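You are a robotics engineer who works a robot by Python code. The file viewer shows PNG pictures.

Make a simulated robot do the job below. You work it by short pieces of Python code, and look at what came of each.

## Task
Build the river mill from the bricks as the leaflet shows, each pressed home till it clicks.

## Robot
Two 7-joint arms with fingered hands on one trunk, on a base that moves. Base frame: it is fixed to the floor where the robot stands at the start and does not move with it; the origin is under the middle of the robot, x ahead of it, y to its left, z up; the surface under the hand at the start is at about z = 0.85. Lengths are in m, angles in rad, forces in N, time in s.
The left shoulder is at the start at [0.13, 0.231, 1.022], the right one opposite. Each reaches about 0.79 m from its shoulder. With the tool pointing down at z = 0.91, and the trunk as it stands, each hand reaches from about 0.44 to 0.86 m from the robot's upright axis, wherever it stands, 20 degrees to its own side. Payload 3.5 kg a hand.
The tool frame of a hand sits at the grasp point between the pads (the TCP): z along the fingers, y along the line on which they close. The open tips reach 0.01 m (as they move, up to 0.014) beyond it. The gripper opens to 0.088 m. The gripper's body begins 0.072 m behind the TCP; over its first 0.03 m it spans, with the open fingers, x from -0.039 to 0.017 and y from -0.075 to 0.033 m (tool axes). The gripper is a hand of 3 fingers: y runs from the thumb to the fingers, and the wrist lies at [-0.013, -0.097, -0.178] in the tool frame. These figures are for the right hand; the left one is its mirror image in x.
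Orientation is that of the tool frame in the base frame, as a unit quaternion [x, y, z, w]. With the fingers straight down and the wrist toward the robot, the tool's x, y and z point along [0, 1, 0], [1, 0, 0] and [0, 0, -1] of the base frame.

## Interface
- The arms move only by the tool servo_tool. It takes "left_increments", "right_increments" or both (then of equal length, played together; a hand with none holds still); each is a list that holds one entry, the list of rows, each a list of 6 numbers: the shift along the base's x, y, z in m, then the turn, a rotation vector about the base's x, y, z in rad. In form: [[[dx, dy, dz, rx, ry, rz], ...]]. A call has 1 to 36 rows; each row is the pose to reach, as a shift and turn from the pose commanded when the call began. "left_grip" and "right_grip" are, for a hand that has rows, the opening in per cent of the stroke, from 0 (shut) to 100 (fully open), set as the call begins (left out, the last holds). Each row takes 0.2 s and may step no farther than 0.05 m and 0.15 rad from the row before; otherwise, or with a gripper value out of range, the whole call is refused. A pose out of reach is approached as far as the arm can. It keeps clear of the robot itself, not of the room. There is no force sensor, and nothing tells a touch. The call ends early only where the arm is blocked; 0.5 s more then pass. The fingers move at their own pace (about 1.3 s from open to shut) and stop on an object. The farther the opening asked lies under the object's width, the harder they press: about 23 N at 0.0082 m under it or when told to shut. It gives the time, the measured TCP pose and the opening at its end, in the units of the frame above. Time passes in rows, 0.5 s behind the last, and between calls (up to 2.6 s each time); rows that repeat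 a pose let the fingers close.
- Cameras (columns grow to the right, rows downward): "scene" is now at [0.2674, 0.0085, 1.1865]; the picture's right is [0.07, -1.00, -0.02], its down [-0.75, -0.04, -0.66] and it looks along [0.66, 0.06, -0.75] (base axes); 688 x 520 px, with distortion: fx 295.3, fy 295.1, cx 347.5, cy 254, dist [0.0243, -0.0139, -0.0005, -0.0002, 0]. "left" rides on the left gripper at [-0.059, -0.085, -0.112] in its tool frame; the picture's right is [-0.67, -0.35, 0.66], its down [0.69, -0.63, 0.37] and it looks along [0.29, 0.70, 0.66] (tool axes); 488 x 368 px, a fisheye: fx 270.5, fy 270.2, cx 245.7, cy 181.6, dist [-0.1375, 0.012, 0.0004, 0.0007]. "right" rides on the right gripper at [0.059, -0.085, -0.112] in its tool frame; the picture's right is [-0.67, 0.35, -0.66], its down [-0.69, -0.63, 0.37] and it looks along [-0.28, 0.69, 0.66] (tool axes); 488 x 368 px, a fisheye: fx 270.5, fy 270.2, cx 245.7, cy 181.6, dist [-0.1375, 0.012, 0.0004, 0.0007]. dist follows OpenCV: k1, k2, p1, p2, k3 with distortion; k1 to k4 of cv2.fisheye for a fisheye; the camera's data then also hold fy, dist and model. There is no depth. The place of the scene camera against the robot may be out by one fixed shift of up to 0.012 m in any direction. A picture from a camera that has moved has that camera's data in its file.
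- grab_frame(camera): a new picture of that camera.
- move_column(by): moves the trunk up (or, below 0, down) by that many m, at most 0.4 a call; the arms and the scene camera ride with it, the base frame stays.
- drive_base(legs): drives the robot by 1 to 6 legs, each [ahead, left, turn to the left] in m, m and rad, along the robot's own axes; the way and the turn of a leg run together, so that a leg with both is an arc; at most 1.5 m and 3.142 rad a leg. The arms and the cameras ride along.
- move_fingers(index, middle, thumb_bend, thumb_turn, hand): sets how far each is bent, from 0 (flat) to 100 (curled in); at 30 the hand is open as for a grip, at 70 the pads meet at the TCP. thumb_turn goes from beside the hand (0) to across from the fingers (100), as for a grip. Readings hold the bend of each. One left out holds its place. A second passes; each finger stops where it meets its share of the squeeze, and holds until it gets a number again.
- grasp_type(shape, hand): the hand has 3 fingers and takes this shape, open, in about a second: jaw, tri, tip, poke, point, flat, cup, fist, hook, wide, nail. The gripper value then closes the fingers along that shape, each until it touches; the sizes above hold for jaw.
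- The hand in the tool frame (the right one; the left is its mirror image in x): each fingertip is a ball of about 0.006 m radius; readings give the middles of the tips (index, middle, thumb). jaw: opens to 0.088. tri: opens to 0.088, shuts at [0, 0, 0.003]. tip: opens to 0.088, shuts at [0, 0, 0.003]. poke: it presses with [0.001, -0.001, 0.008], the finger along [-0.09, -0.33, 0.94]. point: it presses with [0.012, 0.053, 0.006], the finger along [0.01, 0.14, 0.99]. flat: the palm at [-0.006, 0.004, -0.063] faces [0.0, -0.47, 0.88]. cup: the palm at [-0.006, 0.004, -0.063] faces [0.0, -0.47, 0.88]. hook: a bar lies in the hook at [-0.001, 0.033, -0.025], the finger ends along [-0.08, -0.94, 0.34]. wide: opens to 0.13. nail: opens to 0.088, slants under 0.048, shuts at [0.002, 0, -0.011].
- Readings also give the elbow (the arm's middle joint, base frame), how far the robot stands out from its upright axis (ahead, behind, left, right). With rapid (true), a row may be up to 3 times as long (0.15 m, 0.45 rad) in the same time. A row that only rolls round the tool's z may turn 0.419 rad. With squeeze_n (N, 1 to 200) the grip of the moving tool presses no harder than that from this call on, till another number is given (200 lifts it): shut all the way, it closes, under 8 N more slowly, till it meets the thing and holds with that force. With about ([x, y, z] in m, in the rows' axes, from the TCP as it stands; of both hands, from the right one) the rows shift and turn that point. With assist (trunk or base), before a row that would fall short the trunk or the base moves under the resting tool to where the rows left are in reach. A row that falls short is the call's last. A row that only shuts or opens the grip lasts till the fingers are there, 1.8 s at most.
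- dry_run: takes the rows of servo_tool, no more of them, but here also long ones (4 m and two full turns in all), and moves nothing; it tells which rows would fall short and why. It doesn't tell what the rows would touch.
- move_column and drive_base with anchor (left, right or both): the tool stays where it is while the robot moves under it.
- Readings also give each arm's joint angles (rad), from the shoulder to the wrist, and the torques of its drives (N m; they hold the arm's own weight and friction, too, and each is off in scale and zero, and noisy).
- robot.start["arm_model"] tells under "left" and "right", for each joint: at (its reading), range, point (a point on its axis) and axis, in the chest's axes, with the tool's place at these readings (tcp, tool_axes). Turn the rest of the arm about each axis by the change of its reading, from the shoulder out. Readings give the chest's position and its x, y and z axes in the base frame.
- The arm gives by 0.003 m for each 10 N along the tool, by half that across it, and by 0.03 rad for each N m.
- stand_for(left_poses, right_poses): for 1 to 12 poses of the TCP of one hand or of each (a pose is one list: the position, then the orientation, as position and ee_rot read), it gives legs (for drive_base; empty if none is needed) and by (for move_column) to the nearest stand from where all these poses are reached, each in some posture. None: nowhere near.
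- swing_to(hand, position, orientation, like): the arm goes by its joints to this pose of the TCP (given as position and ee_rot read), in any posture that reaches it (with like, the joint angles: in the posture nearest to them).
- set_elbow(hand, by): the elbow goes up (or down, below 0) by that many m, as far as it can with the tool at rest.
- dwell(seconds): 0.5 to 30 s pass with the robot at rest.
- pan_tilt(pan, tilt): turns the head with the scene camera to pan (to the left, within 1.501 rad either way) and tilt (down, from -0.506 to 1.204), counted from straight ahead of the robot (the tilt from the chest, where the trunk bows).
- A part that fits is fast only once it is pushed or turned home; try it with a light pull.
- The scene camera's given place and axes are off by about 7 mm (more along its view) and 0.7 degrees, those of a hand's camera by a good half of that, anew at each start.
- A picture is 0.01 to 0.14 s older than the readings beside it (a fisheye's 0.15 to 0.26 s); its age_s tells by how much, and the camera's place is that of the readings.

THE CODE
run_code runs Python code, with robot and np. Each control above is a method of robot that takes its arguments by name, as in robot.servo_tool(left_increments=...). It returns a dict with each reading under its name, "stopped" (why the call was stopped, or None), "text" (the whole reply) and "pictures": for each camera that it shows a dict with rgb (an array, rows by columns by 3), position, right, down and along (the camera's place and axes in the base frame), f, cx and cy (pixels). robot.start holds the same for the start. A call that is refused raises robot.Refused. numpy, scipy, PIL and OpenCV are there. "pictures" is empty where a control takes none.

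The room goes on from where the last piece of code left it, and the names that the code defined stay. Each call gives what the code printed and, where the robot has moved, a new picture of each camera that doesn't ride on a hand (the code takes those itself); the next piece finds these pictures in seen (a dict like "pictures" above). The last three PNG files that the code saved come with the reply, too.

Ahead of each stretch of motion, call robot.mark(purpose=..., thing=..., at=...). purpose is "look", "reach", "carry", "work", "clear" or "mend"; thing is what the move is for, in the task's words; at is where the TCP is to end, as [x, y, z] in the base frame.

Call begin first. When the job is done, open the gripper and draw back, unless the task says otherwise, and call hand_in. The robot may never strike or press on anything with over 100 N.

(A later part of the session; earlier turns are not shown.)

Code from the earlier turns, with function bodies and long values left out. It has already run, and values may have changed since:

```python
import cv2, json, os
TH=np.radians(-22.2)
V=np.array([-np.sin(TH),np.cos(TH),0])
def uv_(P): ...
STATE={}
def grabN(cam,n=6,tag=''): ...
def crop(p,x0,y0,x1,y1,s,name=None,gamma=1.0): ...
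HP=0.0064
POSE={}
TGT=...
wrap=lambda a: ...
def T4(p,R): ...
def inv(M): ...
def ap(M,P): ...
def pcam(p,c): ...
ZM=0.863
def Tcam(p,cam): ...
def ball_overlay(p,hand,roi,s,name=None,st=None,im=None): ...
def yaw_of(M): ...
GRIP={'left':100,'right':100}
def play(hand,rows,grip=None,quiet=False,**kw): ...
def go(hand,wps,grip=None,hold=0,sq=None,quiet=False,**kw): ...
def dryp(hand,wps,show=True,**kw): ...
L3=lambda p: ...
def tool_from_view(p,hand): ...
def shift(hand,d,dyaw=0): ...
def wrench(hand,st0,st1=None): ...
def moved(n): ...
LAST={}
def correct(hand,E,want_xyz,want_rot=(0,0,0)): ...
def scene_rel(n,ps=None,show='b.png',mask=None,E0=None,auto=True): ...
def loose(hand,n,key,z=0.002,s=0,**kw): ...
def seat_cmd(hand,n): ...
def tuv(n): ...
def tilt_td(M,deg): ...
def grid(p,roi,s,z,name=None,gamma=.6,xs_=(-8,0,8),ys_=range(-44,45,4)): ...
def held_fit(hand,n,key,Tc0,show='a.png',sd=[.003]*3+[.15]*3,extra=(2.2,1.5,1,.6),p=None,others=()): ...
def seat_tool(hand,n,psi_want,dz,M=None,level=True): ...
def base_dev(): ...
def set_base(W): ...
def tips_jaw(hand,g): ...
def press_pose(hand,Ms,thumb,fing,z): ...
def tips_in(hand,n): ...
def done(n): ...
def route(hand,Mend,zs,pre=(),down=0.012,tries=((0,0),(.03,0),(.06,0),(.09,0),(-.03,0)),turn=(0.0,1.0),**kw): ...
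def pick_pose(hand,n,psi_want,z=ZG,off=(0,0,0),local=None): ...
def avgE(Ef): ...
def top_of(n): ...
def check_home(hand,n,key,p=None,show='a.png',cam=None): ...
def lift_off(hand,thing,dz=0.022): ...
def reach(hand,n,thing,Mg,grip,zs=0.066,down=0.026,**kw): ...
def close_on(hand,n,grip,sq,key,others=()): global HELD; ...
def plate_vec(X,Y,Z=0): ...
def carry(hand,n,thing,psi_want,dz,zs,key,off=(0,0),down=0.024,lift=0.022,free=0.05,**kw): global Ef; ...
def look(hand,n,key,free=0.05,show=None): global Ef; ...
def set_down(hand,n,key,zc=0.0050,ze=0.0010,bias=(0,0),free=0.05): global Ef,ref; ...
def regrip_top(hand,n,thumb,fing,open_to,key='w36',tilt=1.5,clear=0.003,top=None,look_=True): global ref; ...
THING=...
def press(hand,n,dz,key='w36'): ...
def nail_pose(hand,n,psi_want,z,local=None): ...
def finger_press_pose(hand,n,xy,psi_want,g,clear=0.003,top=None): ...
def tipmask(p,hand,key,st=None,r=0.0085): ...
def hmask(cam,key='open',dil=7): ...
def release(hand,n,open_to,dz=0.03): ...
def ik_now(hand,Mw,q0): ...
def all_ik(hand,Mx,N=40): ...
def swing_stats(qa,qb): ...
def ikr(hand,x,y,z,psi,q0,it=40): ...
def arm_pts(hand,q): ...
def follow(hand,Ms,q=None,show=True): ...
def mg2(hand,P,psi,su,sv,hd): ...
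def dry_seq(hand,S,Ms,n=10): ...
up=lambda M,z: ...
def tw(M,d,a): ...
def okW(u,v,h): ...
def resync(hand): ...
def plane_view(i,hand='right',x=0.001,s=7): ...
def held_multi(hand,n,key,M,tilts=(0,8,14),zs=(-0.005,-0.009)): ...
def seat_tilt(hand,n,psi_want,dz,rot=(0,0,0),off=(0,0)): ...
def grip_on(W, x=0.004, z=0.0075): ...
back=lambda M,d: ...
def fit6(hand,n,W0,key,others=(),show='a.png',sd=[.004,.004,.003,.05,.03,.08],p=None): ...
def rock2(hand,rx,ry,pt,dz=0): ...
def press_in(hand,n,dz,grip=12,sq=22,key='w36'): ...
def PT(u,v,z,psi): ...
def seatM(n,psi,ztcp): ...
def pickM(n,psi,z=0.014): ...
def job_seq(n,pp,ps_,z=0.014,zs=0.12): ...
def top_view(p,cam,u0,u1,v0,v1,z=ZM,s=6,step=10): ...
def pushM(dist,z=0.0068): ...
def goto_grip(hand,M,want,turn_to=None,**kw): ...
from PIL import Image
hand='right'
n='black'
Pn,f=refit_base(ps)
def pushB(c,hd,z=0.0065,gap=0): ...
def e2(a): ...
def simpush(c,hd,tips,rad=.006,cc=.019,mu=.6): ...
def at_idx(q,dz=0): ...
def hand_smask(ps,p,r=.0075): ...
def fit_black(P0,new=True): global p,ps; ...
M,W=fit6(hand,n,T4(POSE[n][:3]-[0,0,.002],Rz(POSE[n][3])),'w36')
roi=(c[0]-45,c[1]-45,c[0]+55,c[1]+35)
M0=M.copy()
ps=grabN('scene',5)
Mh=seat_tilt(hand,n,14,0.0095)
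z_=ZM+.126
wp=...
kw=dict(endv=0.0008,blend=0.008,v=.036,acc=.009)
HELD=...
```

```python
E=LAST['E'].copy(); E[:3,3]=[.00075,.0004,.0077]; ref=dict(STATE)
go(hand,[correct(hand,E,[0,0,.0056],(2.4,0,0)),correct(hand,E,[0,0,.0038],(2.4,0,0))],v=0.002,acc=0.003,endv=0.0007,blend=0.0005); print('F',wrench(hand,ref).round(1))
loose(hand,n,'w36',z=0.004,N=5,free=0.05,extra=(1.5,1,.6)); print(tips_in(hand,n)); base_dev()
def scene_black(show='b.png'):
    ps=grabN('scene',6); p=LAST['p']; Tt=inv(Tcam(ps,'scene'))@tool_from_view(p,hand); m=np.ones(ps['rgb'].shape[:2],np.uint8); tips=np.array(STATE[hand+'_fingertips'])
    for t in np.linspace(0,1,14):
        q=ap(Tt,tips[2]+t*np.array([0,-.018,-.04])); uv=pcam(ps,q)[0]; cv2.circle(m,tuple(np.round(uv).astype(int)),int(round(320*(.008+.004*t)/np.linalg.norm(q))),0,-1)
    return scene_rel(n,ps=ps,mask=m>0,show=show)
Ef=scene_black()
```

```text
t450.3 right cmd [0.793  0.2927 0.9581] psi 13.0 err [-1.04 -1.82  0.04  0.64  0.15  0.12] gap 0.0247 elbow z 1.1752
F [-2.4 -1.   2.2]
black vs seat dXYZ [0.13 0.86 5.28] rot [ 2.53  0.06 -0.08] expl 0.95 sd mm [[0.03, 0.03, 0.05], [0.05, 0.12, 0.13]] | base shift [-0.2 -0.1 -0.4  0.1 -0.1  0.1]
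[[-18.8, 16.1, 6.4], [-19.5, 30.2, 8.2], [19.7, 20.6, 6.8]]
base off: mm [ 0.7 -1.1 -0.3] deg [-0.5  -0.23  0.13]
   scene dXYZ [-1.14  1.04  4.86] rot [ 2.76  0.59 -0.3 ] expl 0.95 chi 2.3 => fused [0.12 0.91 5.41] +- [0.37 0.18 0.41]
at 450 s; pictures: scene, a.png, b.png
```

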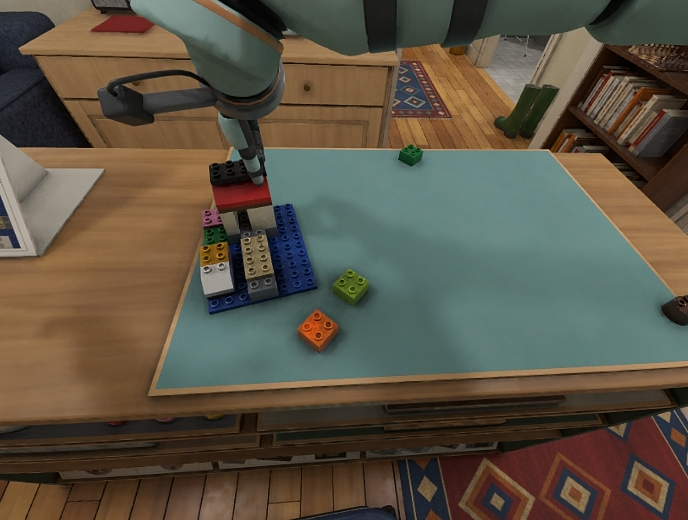

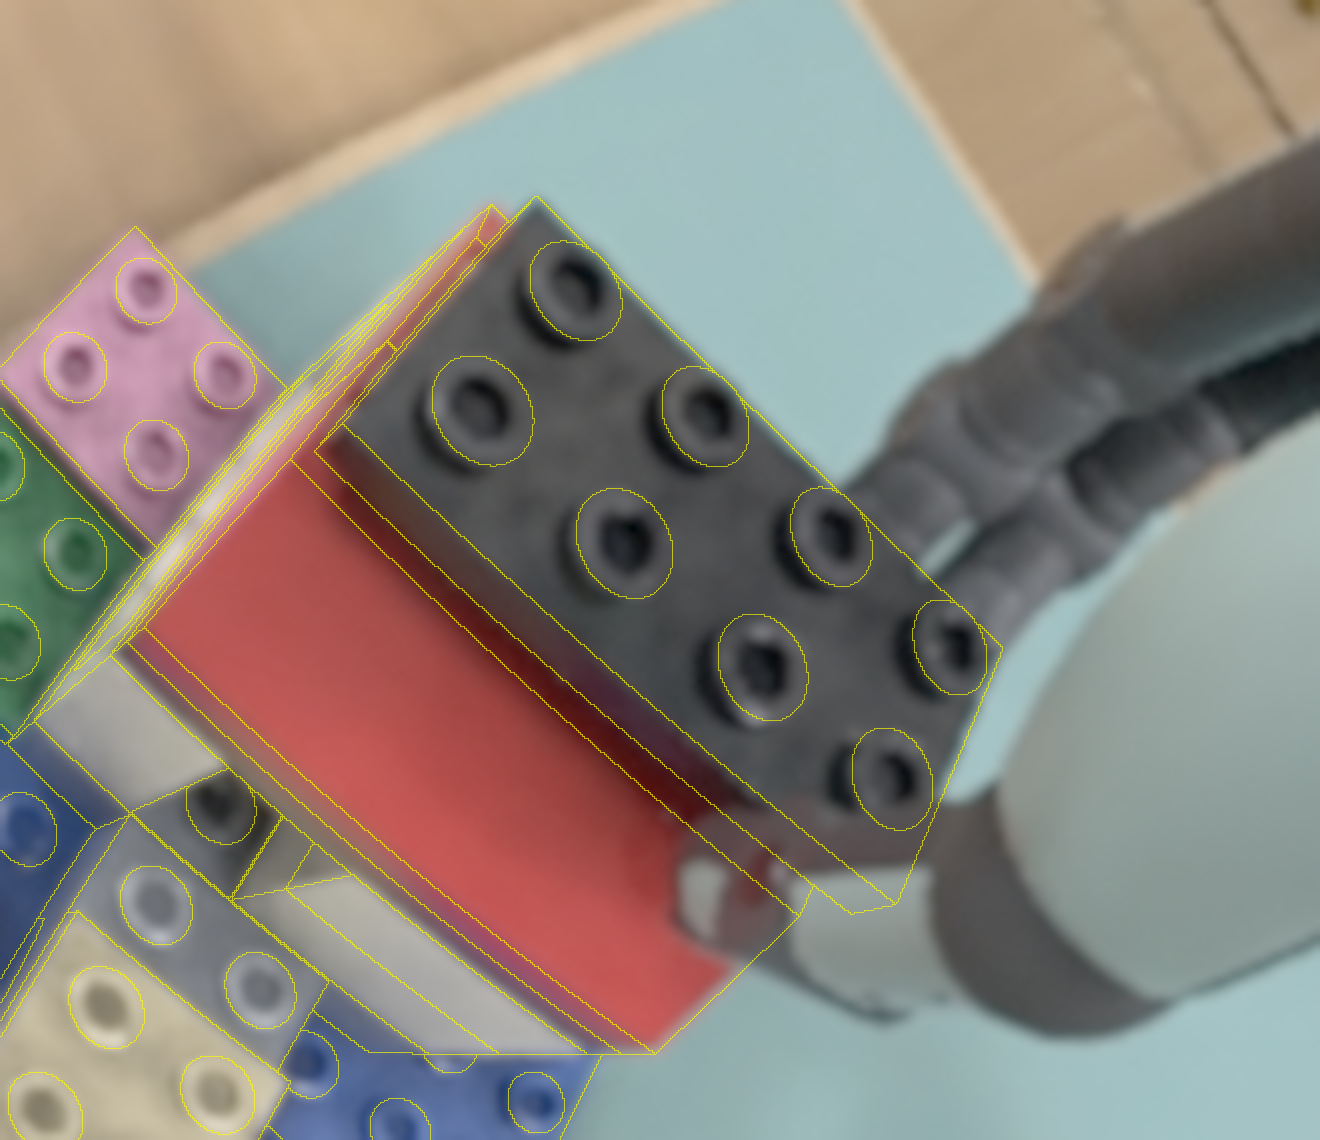

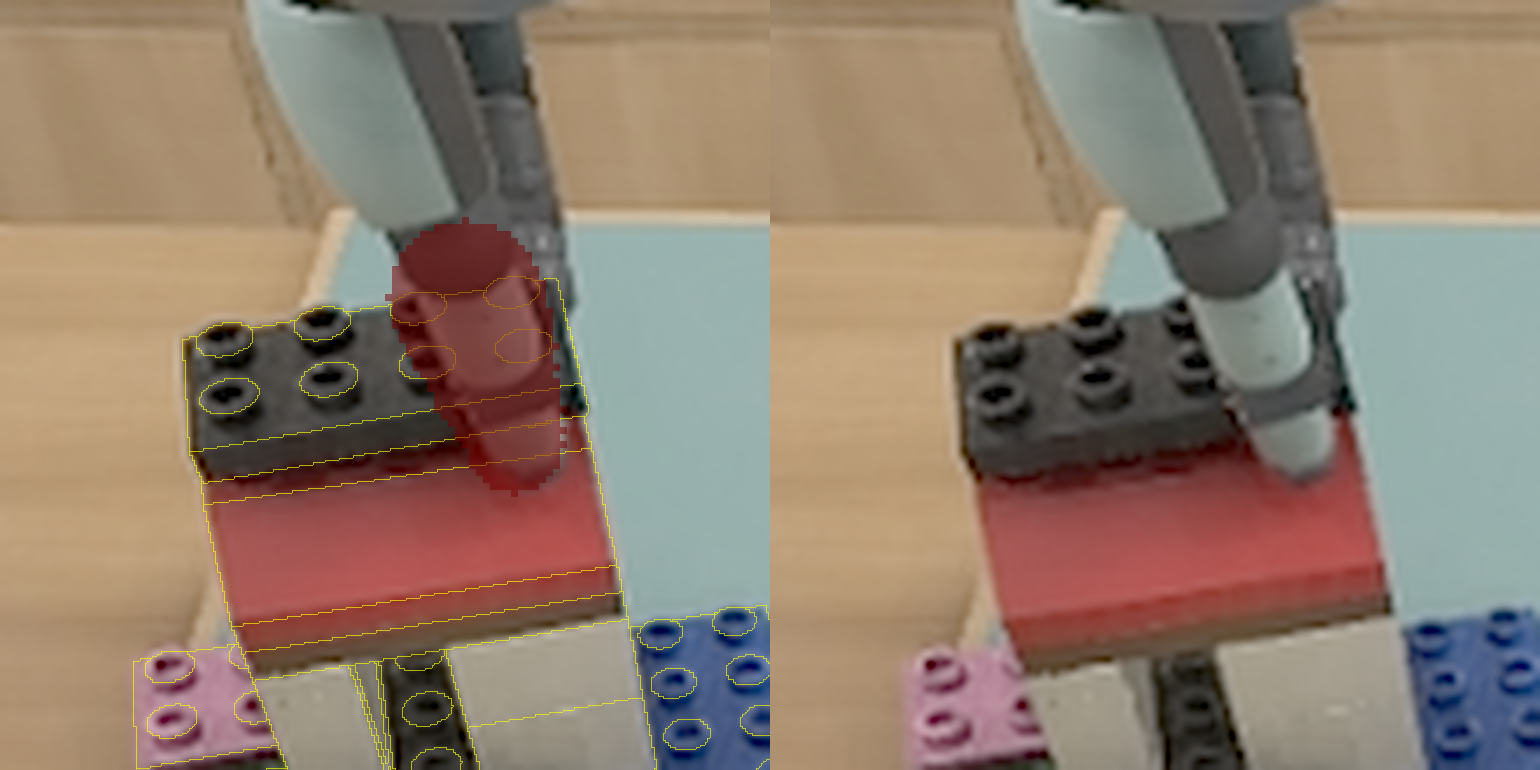

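```python
E=LAST['E'].copy(); E[:3,3]=[.0,.0009,.0053]
go(hand,[correct(hand,E,[0,.0002,.0063],(3.2,0,0)),correct(hand,E,[0,-.0001,.0056],(4.2,0,0)),correct(hand,E,[0,-.0001,.0043],(4.8,0,0))],v=0.002,w=.02,acc=0.003,endv=0.0008,blend=0.0003); print('F',wrench(hand,ref).round(1))
loose(hand,n,'w36',z=0.0045,N=5,free=0.08,extra=(1.5,1,.6)); print(tips_in(hand,n)); base_dev(); Ef=scene_black()
```

```text
t451.2 right cmd [0.7932 0.2939 0.9578] psi 13.1 err [-1.74 -1.41  0.39  0.11 -0.17  0.18] gap 0.0253 elbow z 1.1776
F [-1.3 -0.4  1.2]
black vs seat dXYZ [ 0.32 -0.07  4.5 ] rot [ 3.8  -0.52 -1.04] expl 0.95 sd mm [[0.03, 0.03, 0.05], [0.05, 0.13, 0.13]] | base shift [-0.1  0.2  0.4 -0.2 -0.1 -0. ]
[[-18.4, 15.3, 5.6], [-19.1, 29.3, 8.0], [20.2, 18.7, 5.7]]
base off: mm [-0.7  1.2  0.7] deg [0.27 0.14 0.27]
   scene dXYZ [-1.44  0.1   4.  ] rot [ 3.2   0.21 -0.91] expl 0.95 chi 4.4 => fused [ 0.35 -0.05  4.76] +- [0.36 0.18 0.39]
at 451 s; pictures: scene, a.png, b.png
```

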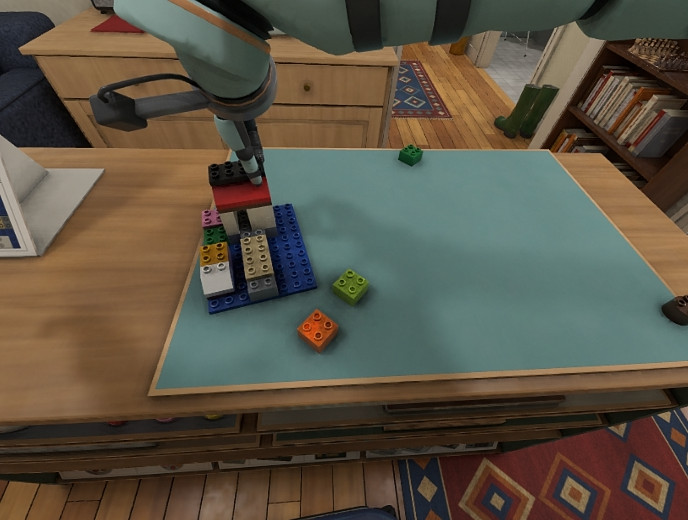

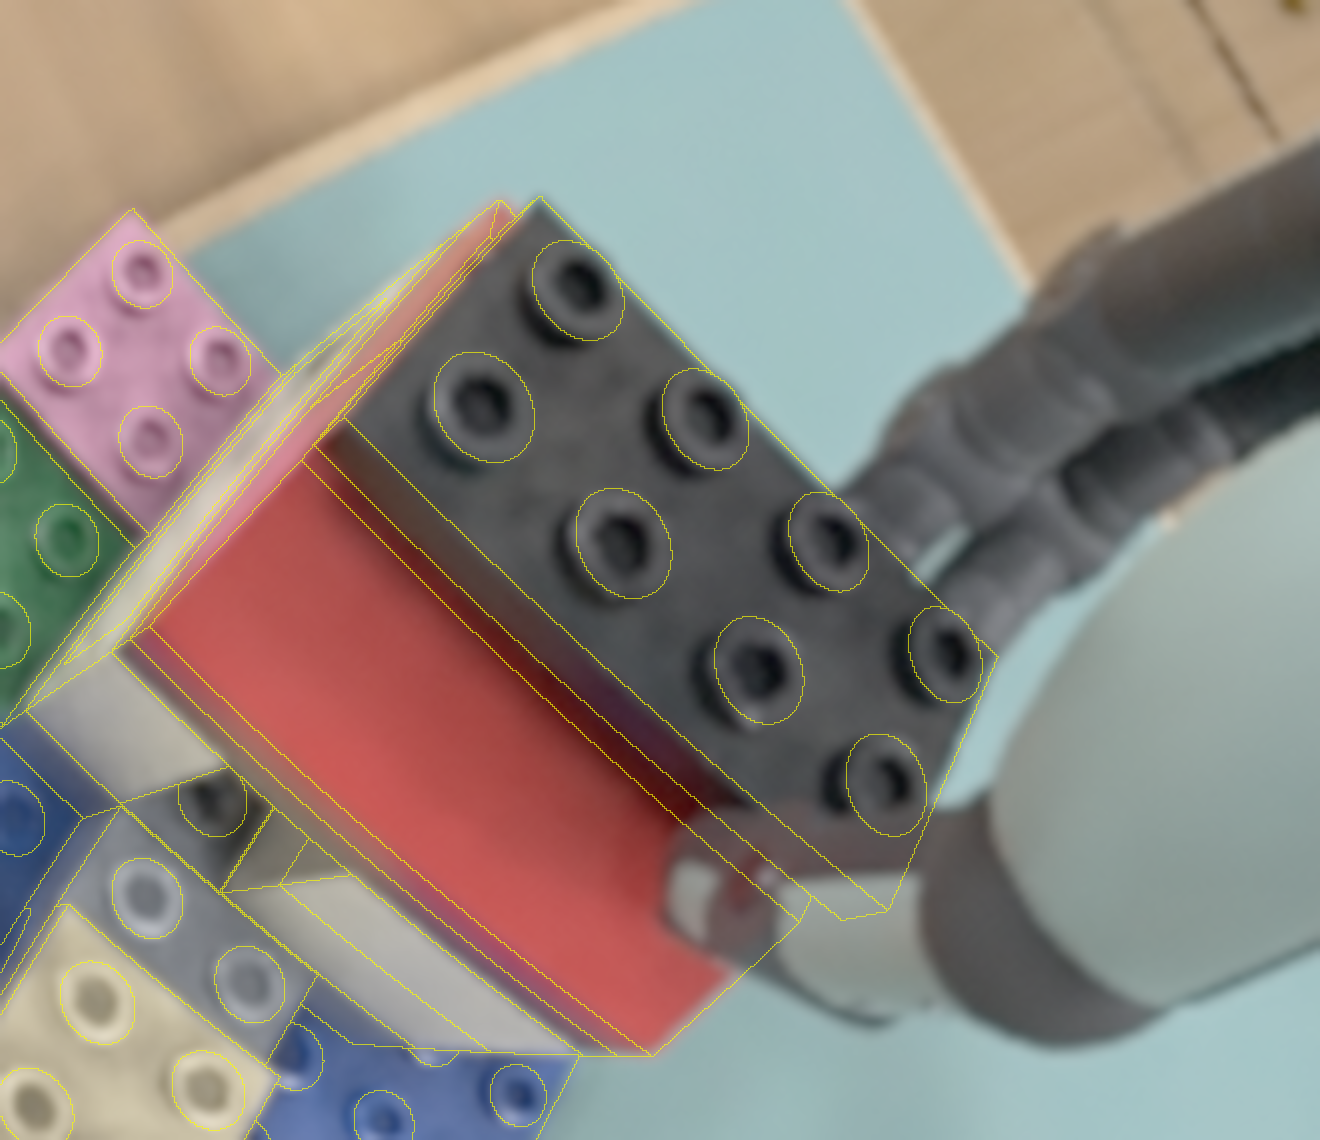

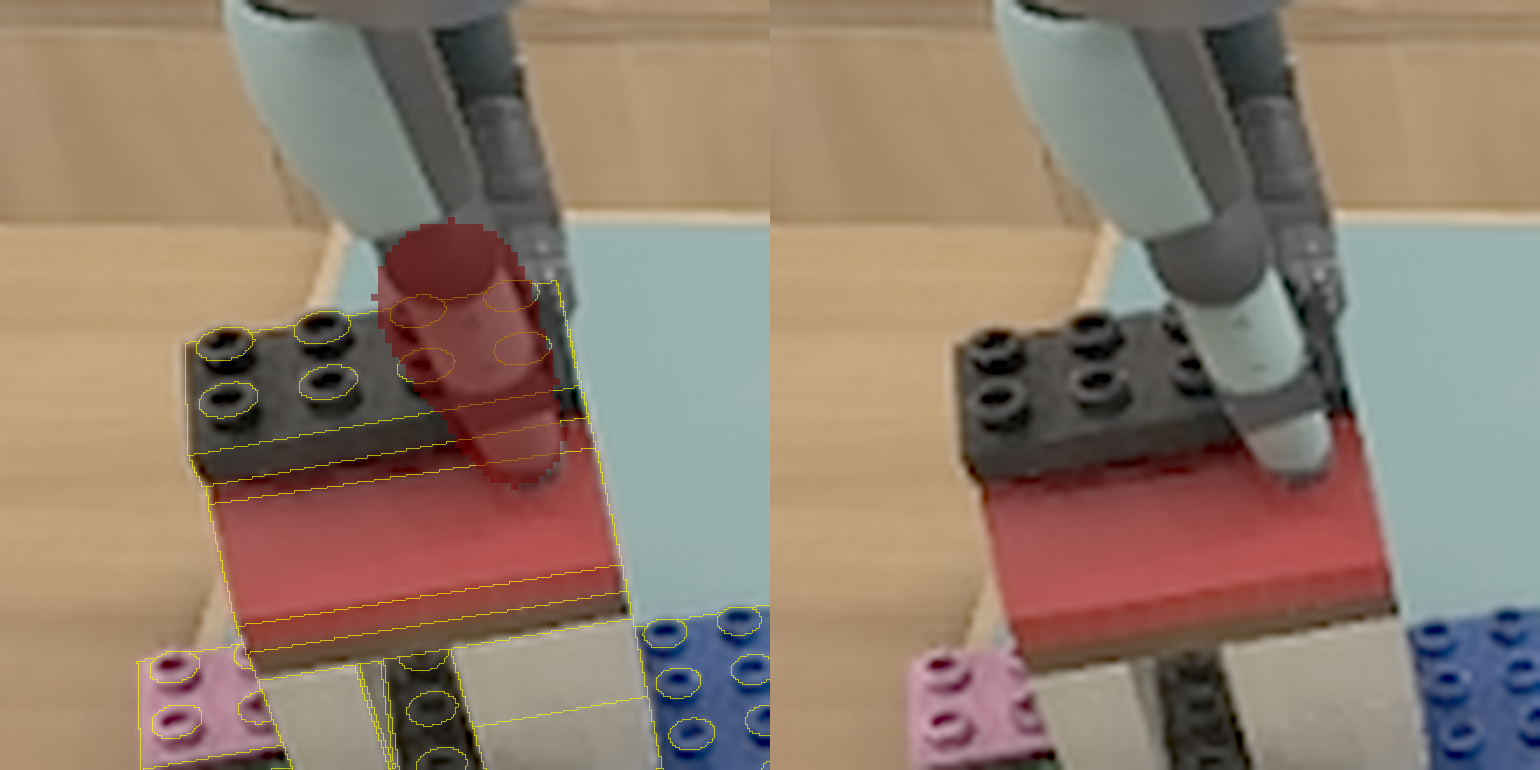

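```python
Sc=seat_cmd(hand,n); print(Sc[2,3],ZM+HP+TGT[n][2]); Sc[2,3]=ZM+HP+TGT[n][2]
for th,fi in [([.008,-.024],[0,.024]),([.008,-.024],[-.002,.024]),([.008,-.008],[0,.024]),([.008,-.016],[-.003,.022]),([.008,0],[-.008,0])]:
    Mp,g=press_pose(hand,Sc,th,fi,top_of(n)+0.0037+0.006+0.003+.004); Mp=tilt_td(Mp,1.5)
    print(th,fi,round(g,1),np.degrees(wrap(yaw_of(Mp)-TH)).round(1),uv_(Mp[:3,3])[0],dryp(hand,[shift(hand,[0,0,.018]),Mp,up(Mp,-.016)],show=False)[:150])
```

```text
0.9482701448786243 0.9484286977861467
[0.008, -0.024] [0, 0.024] 41.2 -64.4 [0.6163 0.5899 0.9743] right hand would fall short: row 11, 12, 13, 14, 15 (row 11: the arm would meet the robot's body; short by 0.001 m and 0.07 rad; no clear posture reac
[0.008, -0.024] [-0.002, 0.024] 41.6 -62.1 [0.6173 0.5902 0.9743] right hand would fall short: row 11, 12, 13, 14 (row 11: the arm would meet the robot's body; short by 0.002 m and 0.122 rad; the last pose is in reac
[0.008, -0.008] [0, 0.024] 23.3 -58.9 [0.6182 0.5823 0.9743] every row is in reach
[0.008, -0.016] [-0.003, 0.022] 30.8 -57.3 [0.6184 0.5875 0.9743] every row is in reach
[0.008, 0] [-0.008, 0] 4.0 20.1 [0.6189 0.5914 0.9743] every row is in reach
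at 451 s; pictures: scene
```

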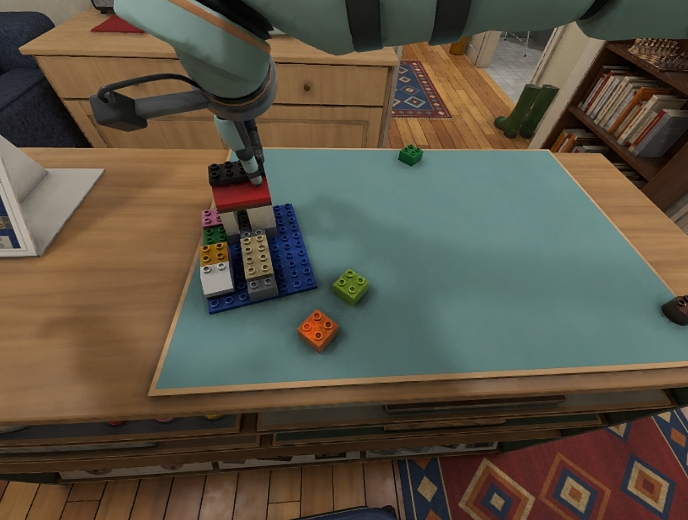

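```python
regrip_top(hand,n,[.0075,-.0012],[-.0082,0],52,key='shut',tilt=0,clear=.004)
print(STATE['right_fingertips'],GRIP[hand]); Ef=scene_black()
```

```text
t454.1 right cmd [0.797  0.3143 0.9743] psi 15.8 err [-0.81 -1.29 -0.53 -0.15  0.17  0.08] gap 0.0094 elbow z 1.176
black vs seat dXYZ [-0.47  0.41  1.88] rot [-0.55 -0.9  -0.36] expl 0.95 sd mm [[0.04, 0.04, 0.07], [0.13, 0.17, 0.22]] | base shift [-0.1  0.1 -0.  -0.  -0.1  0. ]
[[-9.3, -6.4, 21.6], [-10.3, 8.2, 22.8], [13.6, -1.7, 23.4]]
base off: mm [0.1 0.1 0.2] deg [-0.32 -0.4   0.33]
[[0.0049, 0.0084, 0.0043], [-0.0097, 0.009, 0.0032], [0.0008, -0.0146, 0.0024]] 3.7035258909135798
   scene dXYZ [-2.23 -0.03  1.99] rot [-0.69 -1.02 -0.14] expl 0.95 chi 6.1 => fused [ 0.16 -0.02  3.16] +- [0.31 0.18 0.38]
at 454 s; pictures: scene, a.png, b.png
```

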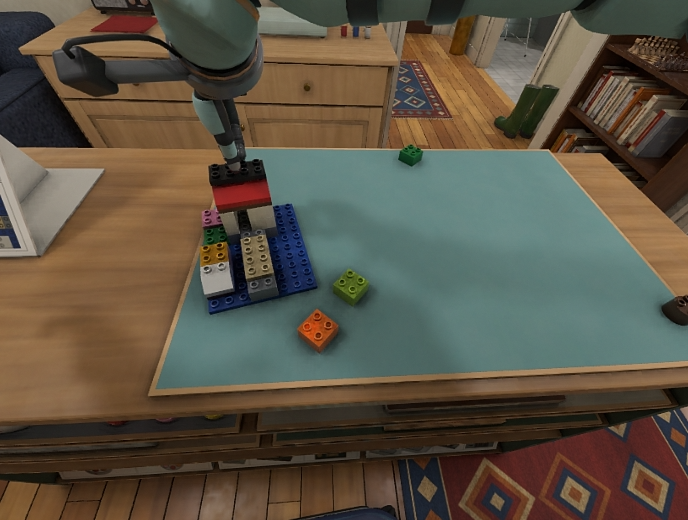

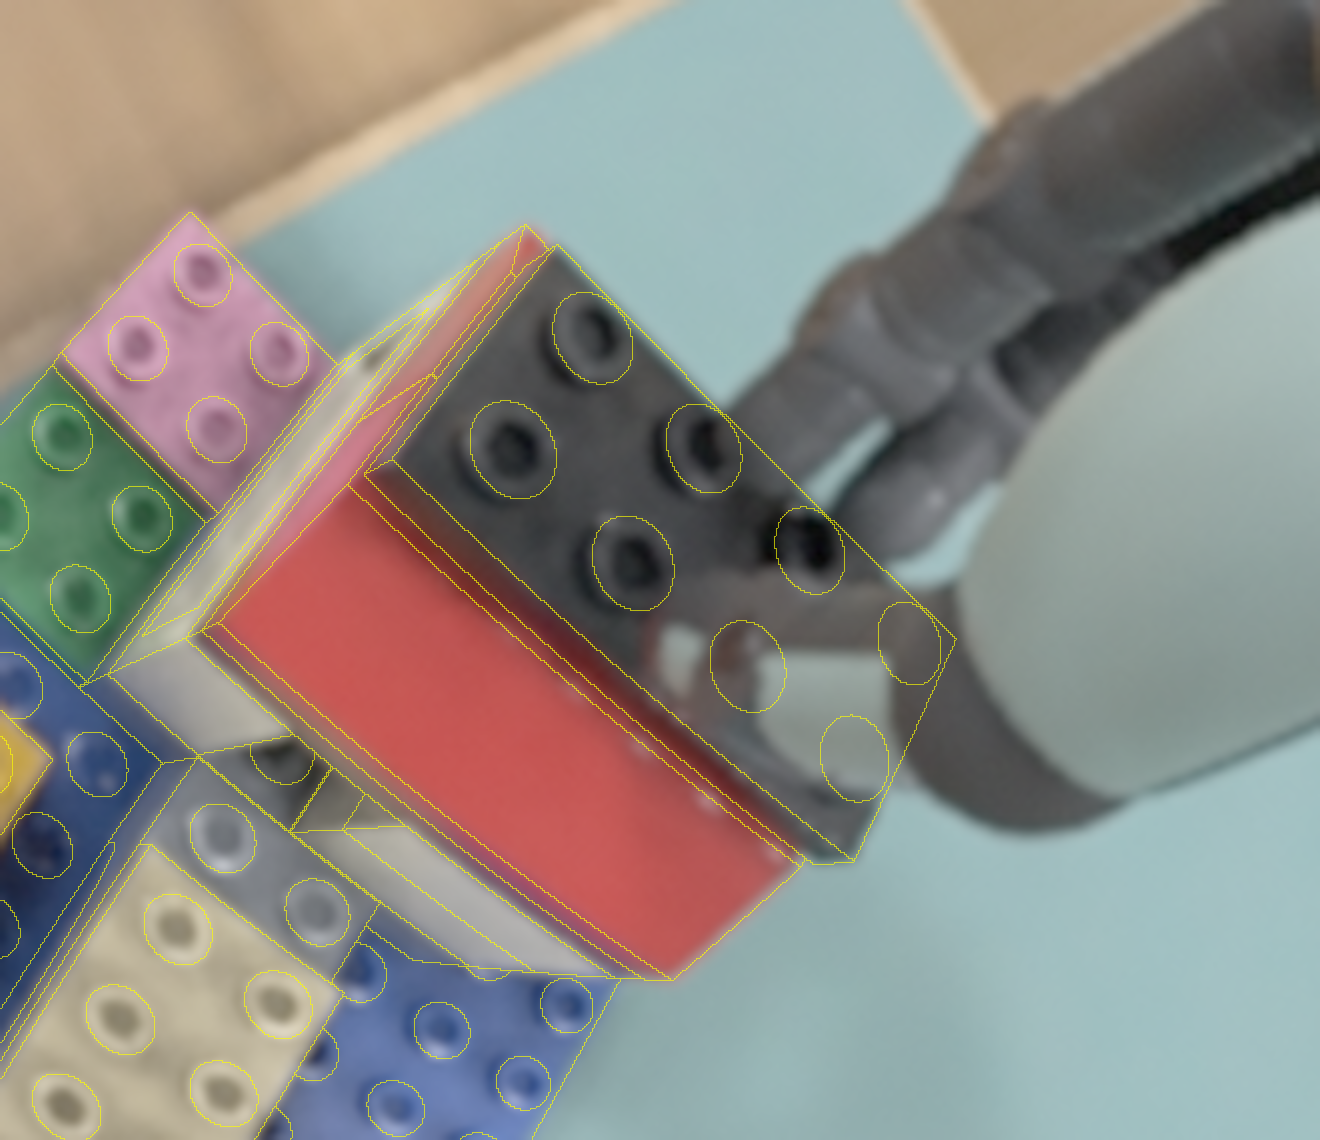

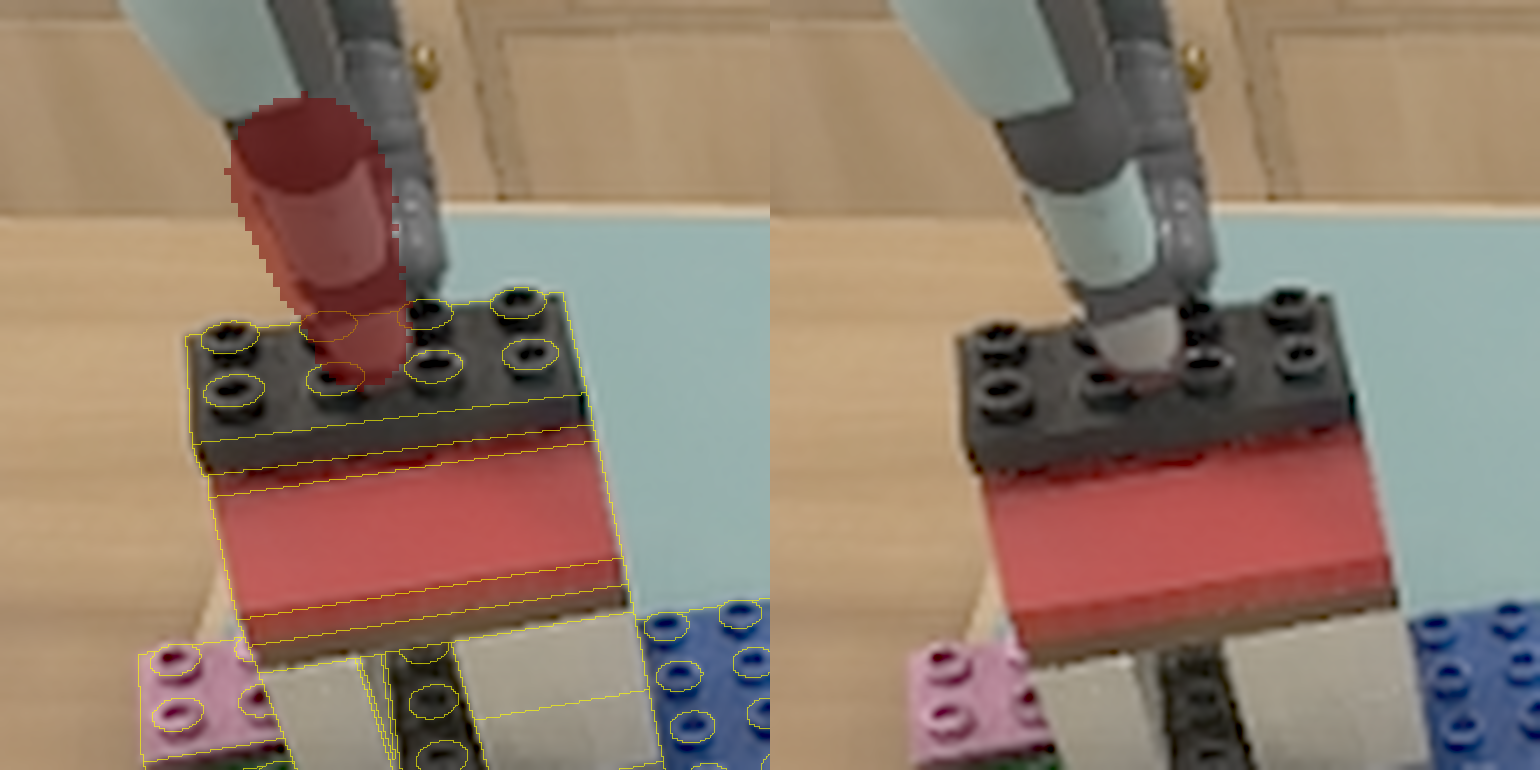

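```python
r=robot.grab_frame(camera=hand); print([k for k in r.keys()]); print(r.get('right_fingertips'),r.get('right_finger_gap'),r.get('t'))
p=grabN(hand,4); roi=(170,170,330,310); Image.fromarray(ball_overlay(p,hand,roi,6,None)).save('a.png')
```

```text
['stopped', 'text', 'taken', 'pictures']
None None None
at 454 s; pictures: a.png
```

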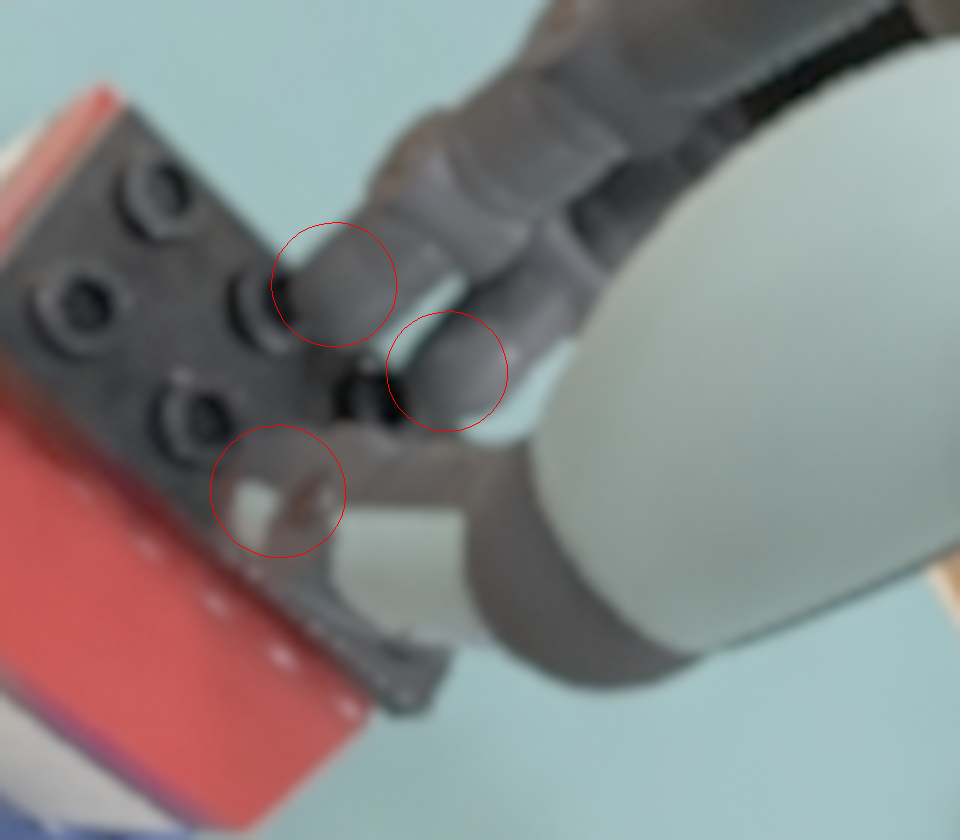

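```python
go(hand,[shift(hand,plate_vec(.0008,-.0005,-.0015))],grip=8,v=.001,acc=.001,endv=.0007); print(STATE['right_fingertips'],STATE['right_bend'])
loose(hand,n,'shut',z=0.003,N=3,free=0.05,extra=(1.5,1,.6)); print(tips_in(hand,n))
```

```text
t455.1 right cmd [0.7963 0.3149 0.9728] psi 15.8 err [ 0.31 -0.9  -0.93 -0.15  0.17  0.08] gap 0.0065 elbow z 1.1712
[[0.0046, 0.009, 0.0044], [-0.009, 0.0088, 0.0028], [0.0006, -0.0098, 0.003]] [66.0, 67.0, 67.0, 100.0]
black vs seat dXYZ [-0.71  0.42  1.77] rot [ 0.11 -1.18 -0.35] expl 0.95 sd mm [[0.04, 0.04, 0.06], [0.11, 0.16, 0.2]] | base shift [-0.1  0.1  0.1 -0.1 -0.1  0. ]
[[-9.0, -7.0, 20.2], [-9.2, 6.6, 21.8], [9.6, -2.4, 21.5]]
at 455 s; pictures: scene, a.png
```

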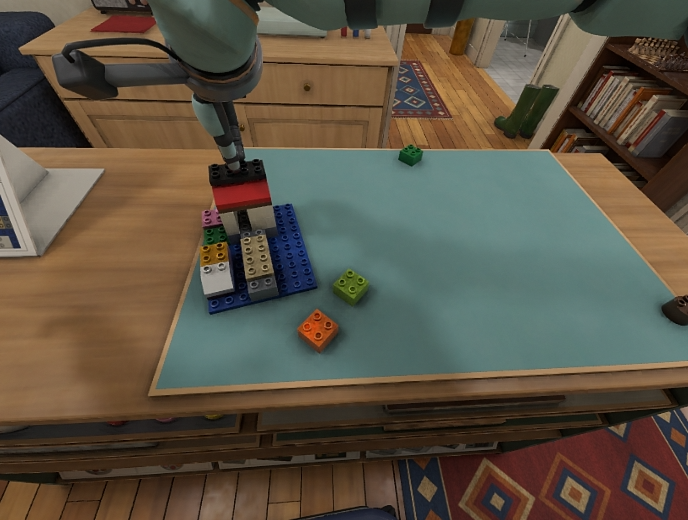

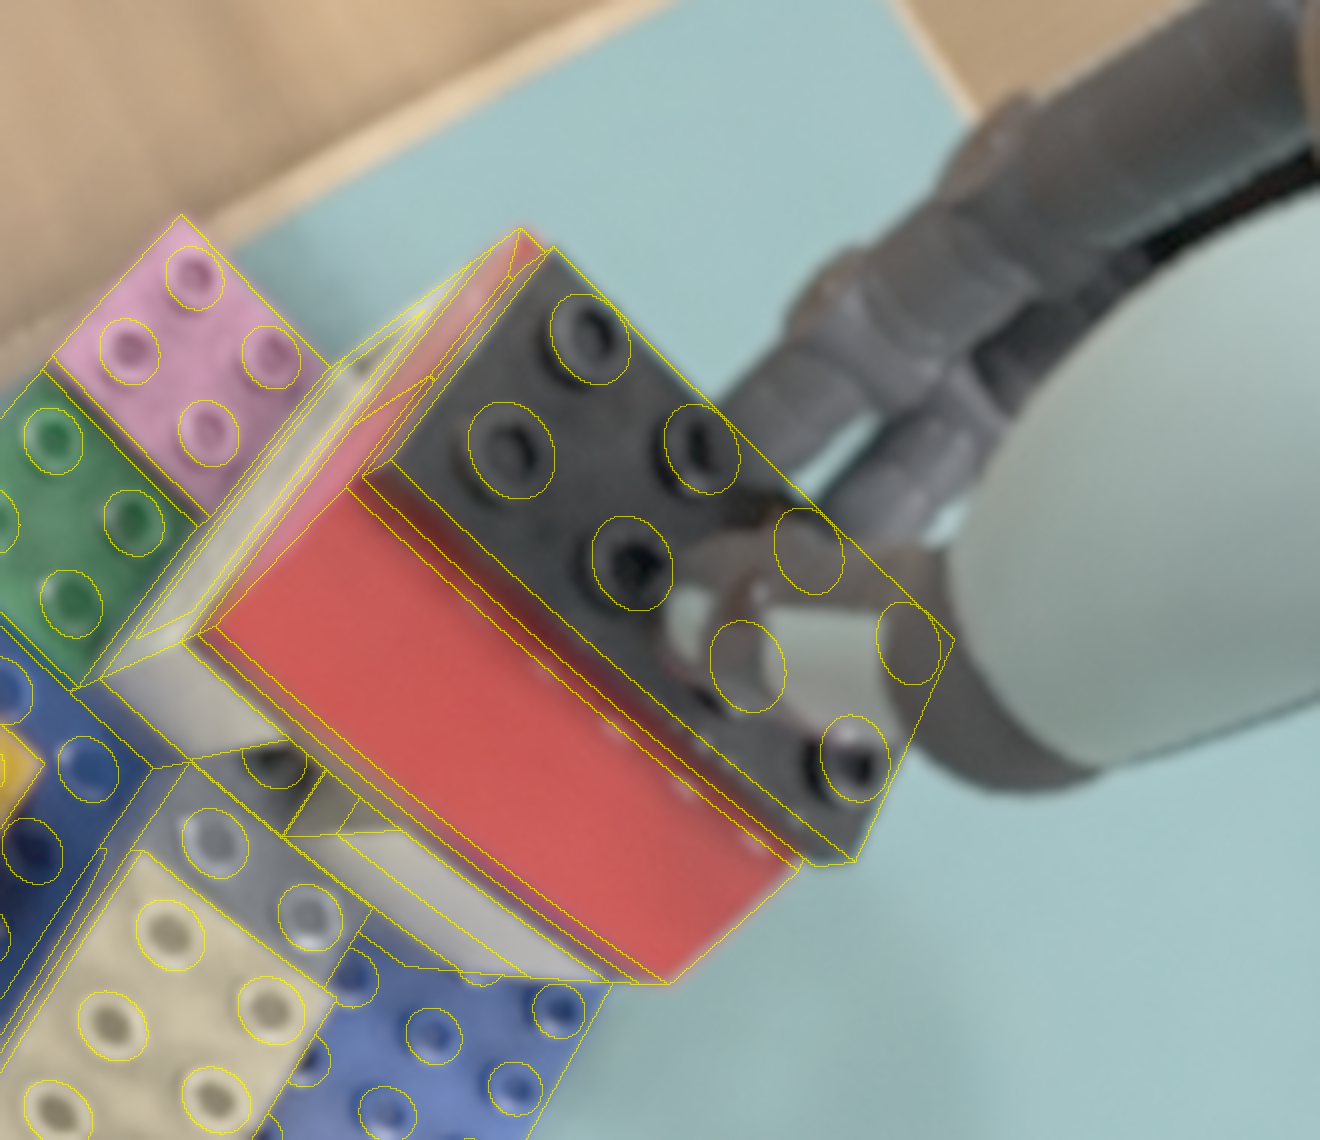

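```python
go(hand,[shift(hand,plate_vec(-.0003,.0006,-.0130))],v=0.0035,endv=0.0006,acc=0.003); print('F',wrench(hand,ref).round(1),STATE['right_fingertips'])
z=check_home(hand,n,'shut'); print(tips_in(hand,n)); base_dev()
ps=grabN('scene',6); Image.fromarray(crop(ps,190,130,300,240,8,None,.55)).save('b.png')
```

```text
t456.6 right cmd [0.7965 0.3143 0.9598] psi 15.8 err [-0.1  -0.27  6.87  0.54 -0.44  0.08] gap 0.009 elbow z 1.1691
F [ 0.3  1.4 23.9] [[0.0057, 0.0097, 0.002], [-0.0088, 0.0081, 0.0019], [0.0007, -0.009, 0.002]]
black [right] corner gaps mm [ 1.94  1.83 -1.4  -1.29] mean 0.27 expl 0.95 (other start: -0.07, 0.95)
[[-10.4, -8.4, 17.0], [-9.2, 6.1, 17.0], [8.2, -2.9, 16.7]]
base off: mm [-0.3 -1.1  0.8] deg [-0.28 -0.15  0.26]
at 457 s; pictures: scene, a.png, b.png
```

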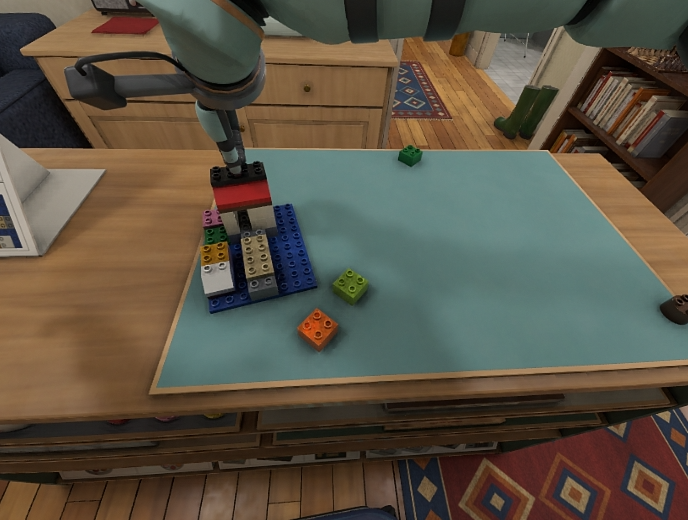

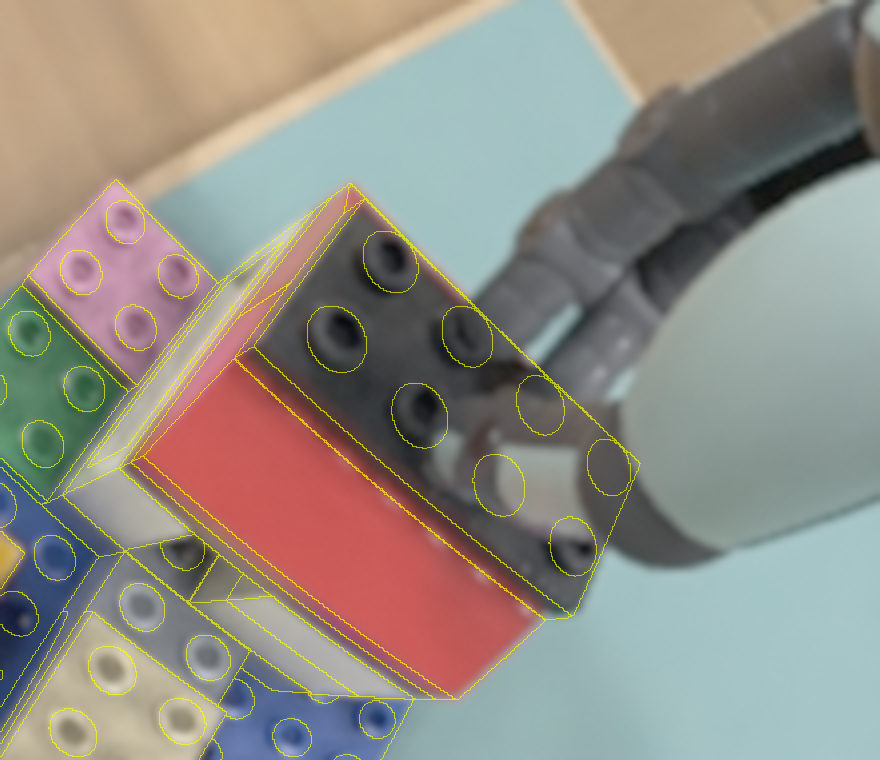

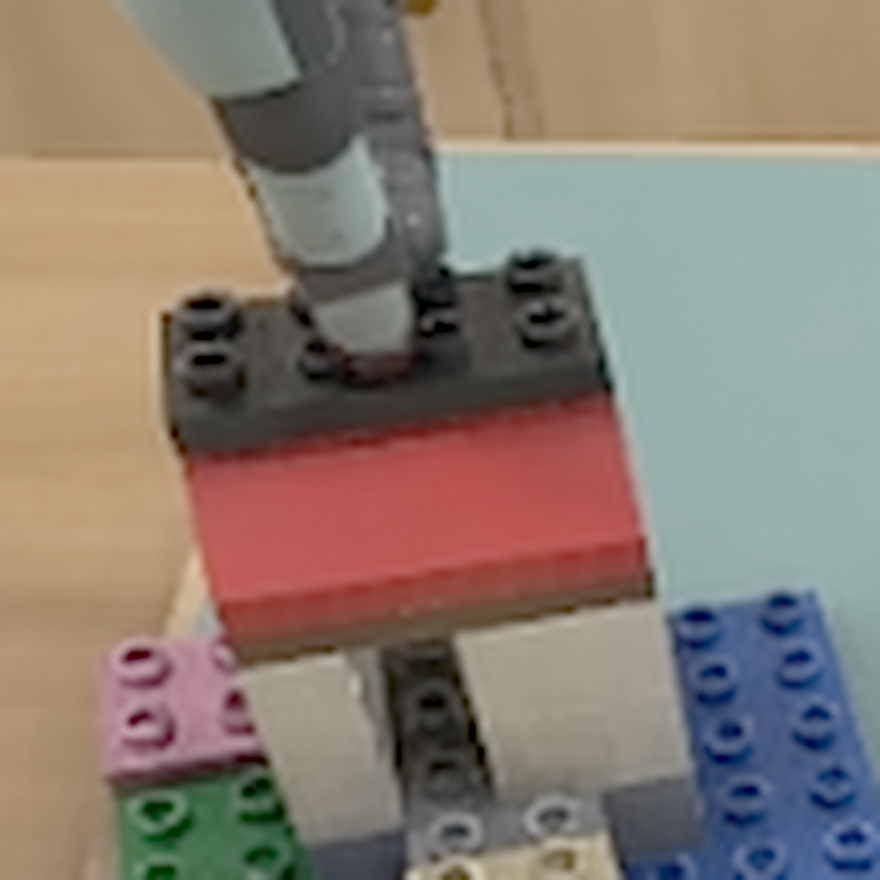

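```python
go(hand,[rock2(hand,6,0,[0,.009,.003],.0022)],v=0.002,w=.03,endv=0.0006,acc=0.002); print('F',wrench(hand,ref).round(1),STATE['right_fingertips'])
z=check_home(hand,n,'shut'); print(tips_in(hand,n)); base_dev()
ps=grabN('scene',6); Image.fromarray(crop(ps,190,130,300,240,8,None,.55)).save('b.png')
```

```text
t458.0 right cmd [0.7962 0.3143 0.9567] psi 15.8 err [-2.44  0.2   8.93  0.29 -0.51  0.25] gap 0.0097 elbow z 1.1737
F [-7.6  2.2 29.3] [[0.0038, 0.0089, 0.0019], [-0.0091, 0.0069, 0.0022], [-0.0002, -0.0071, 0.0019]]
black [right] corner gaps mm [ 1.39  1.03 -1.59 -1.23] mean -0.10 expl 0.96 (other start: 0.01, 0.96)
[[-6.6, -6.7, 17.0], [-5.1, 6.3, 16.4], [9.2, -2.2, 15.0]]
base off: mm [ 0.1 -0.9  0.8] deg [-0.28 -0.51  0.18]
at 458 s; pictures: scene, a.png, b.png
```

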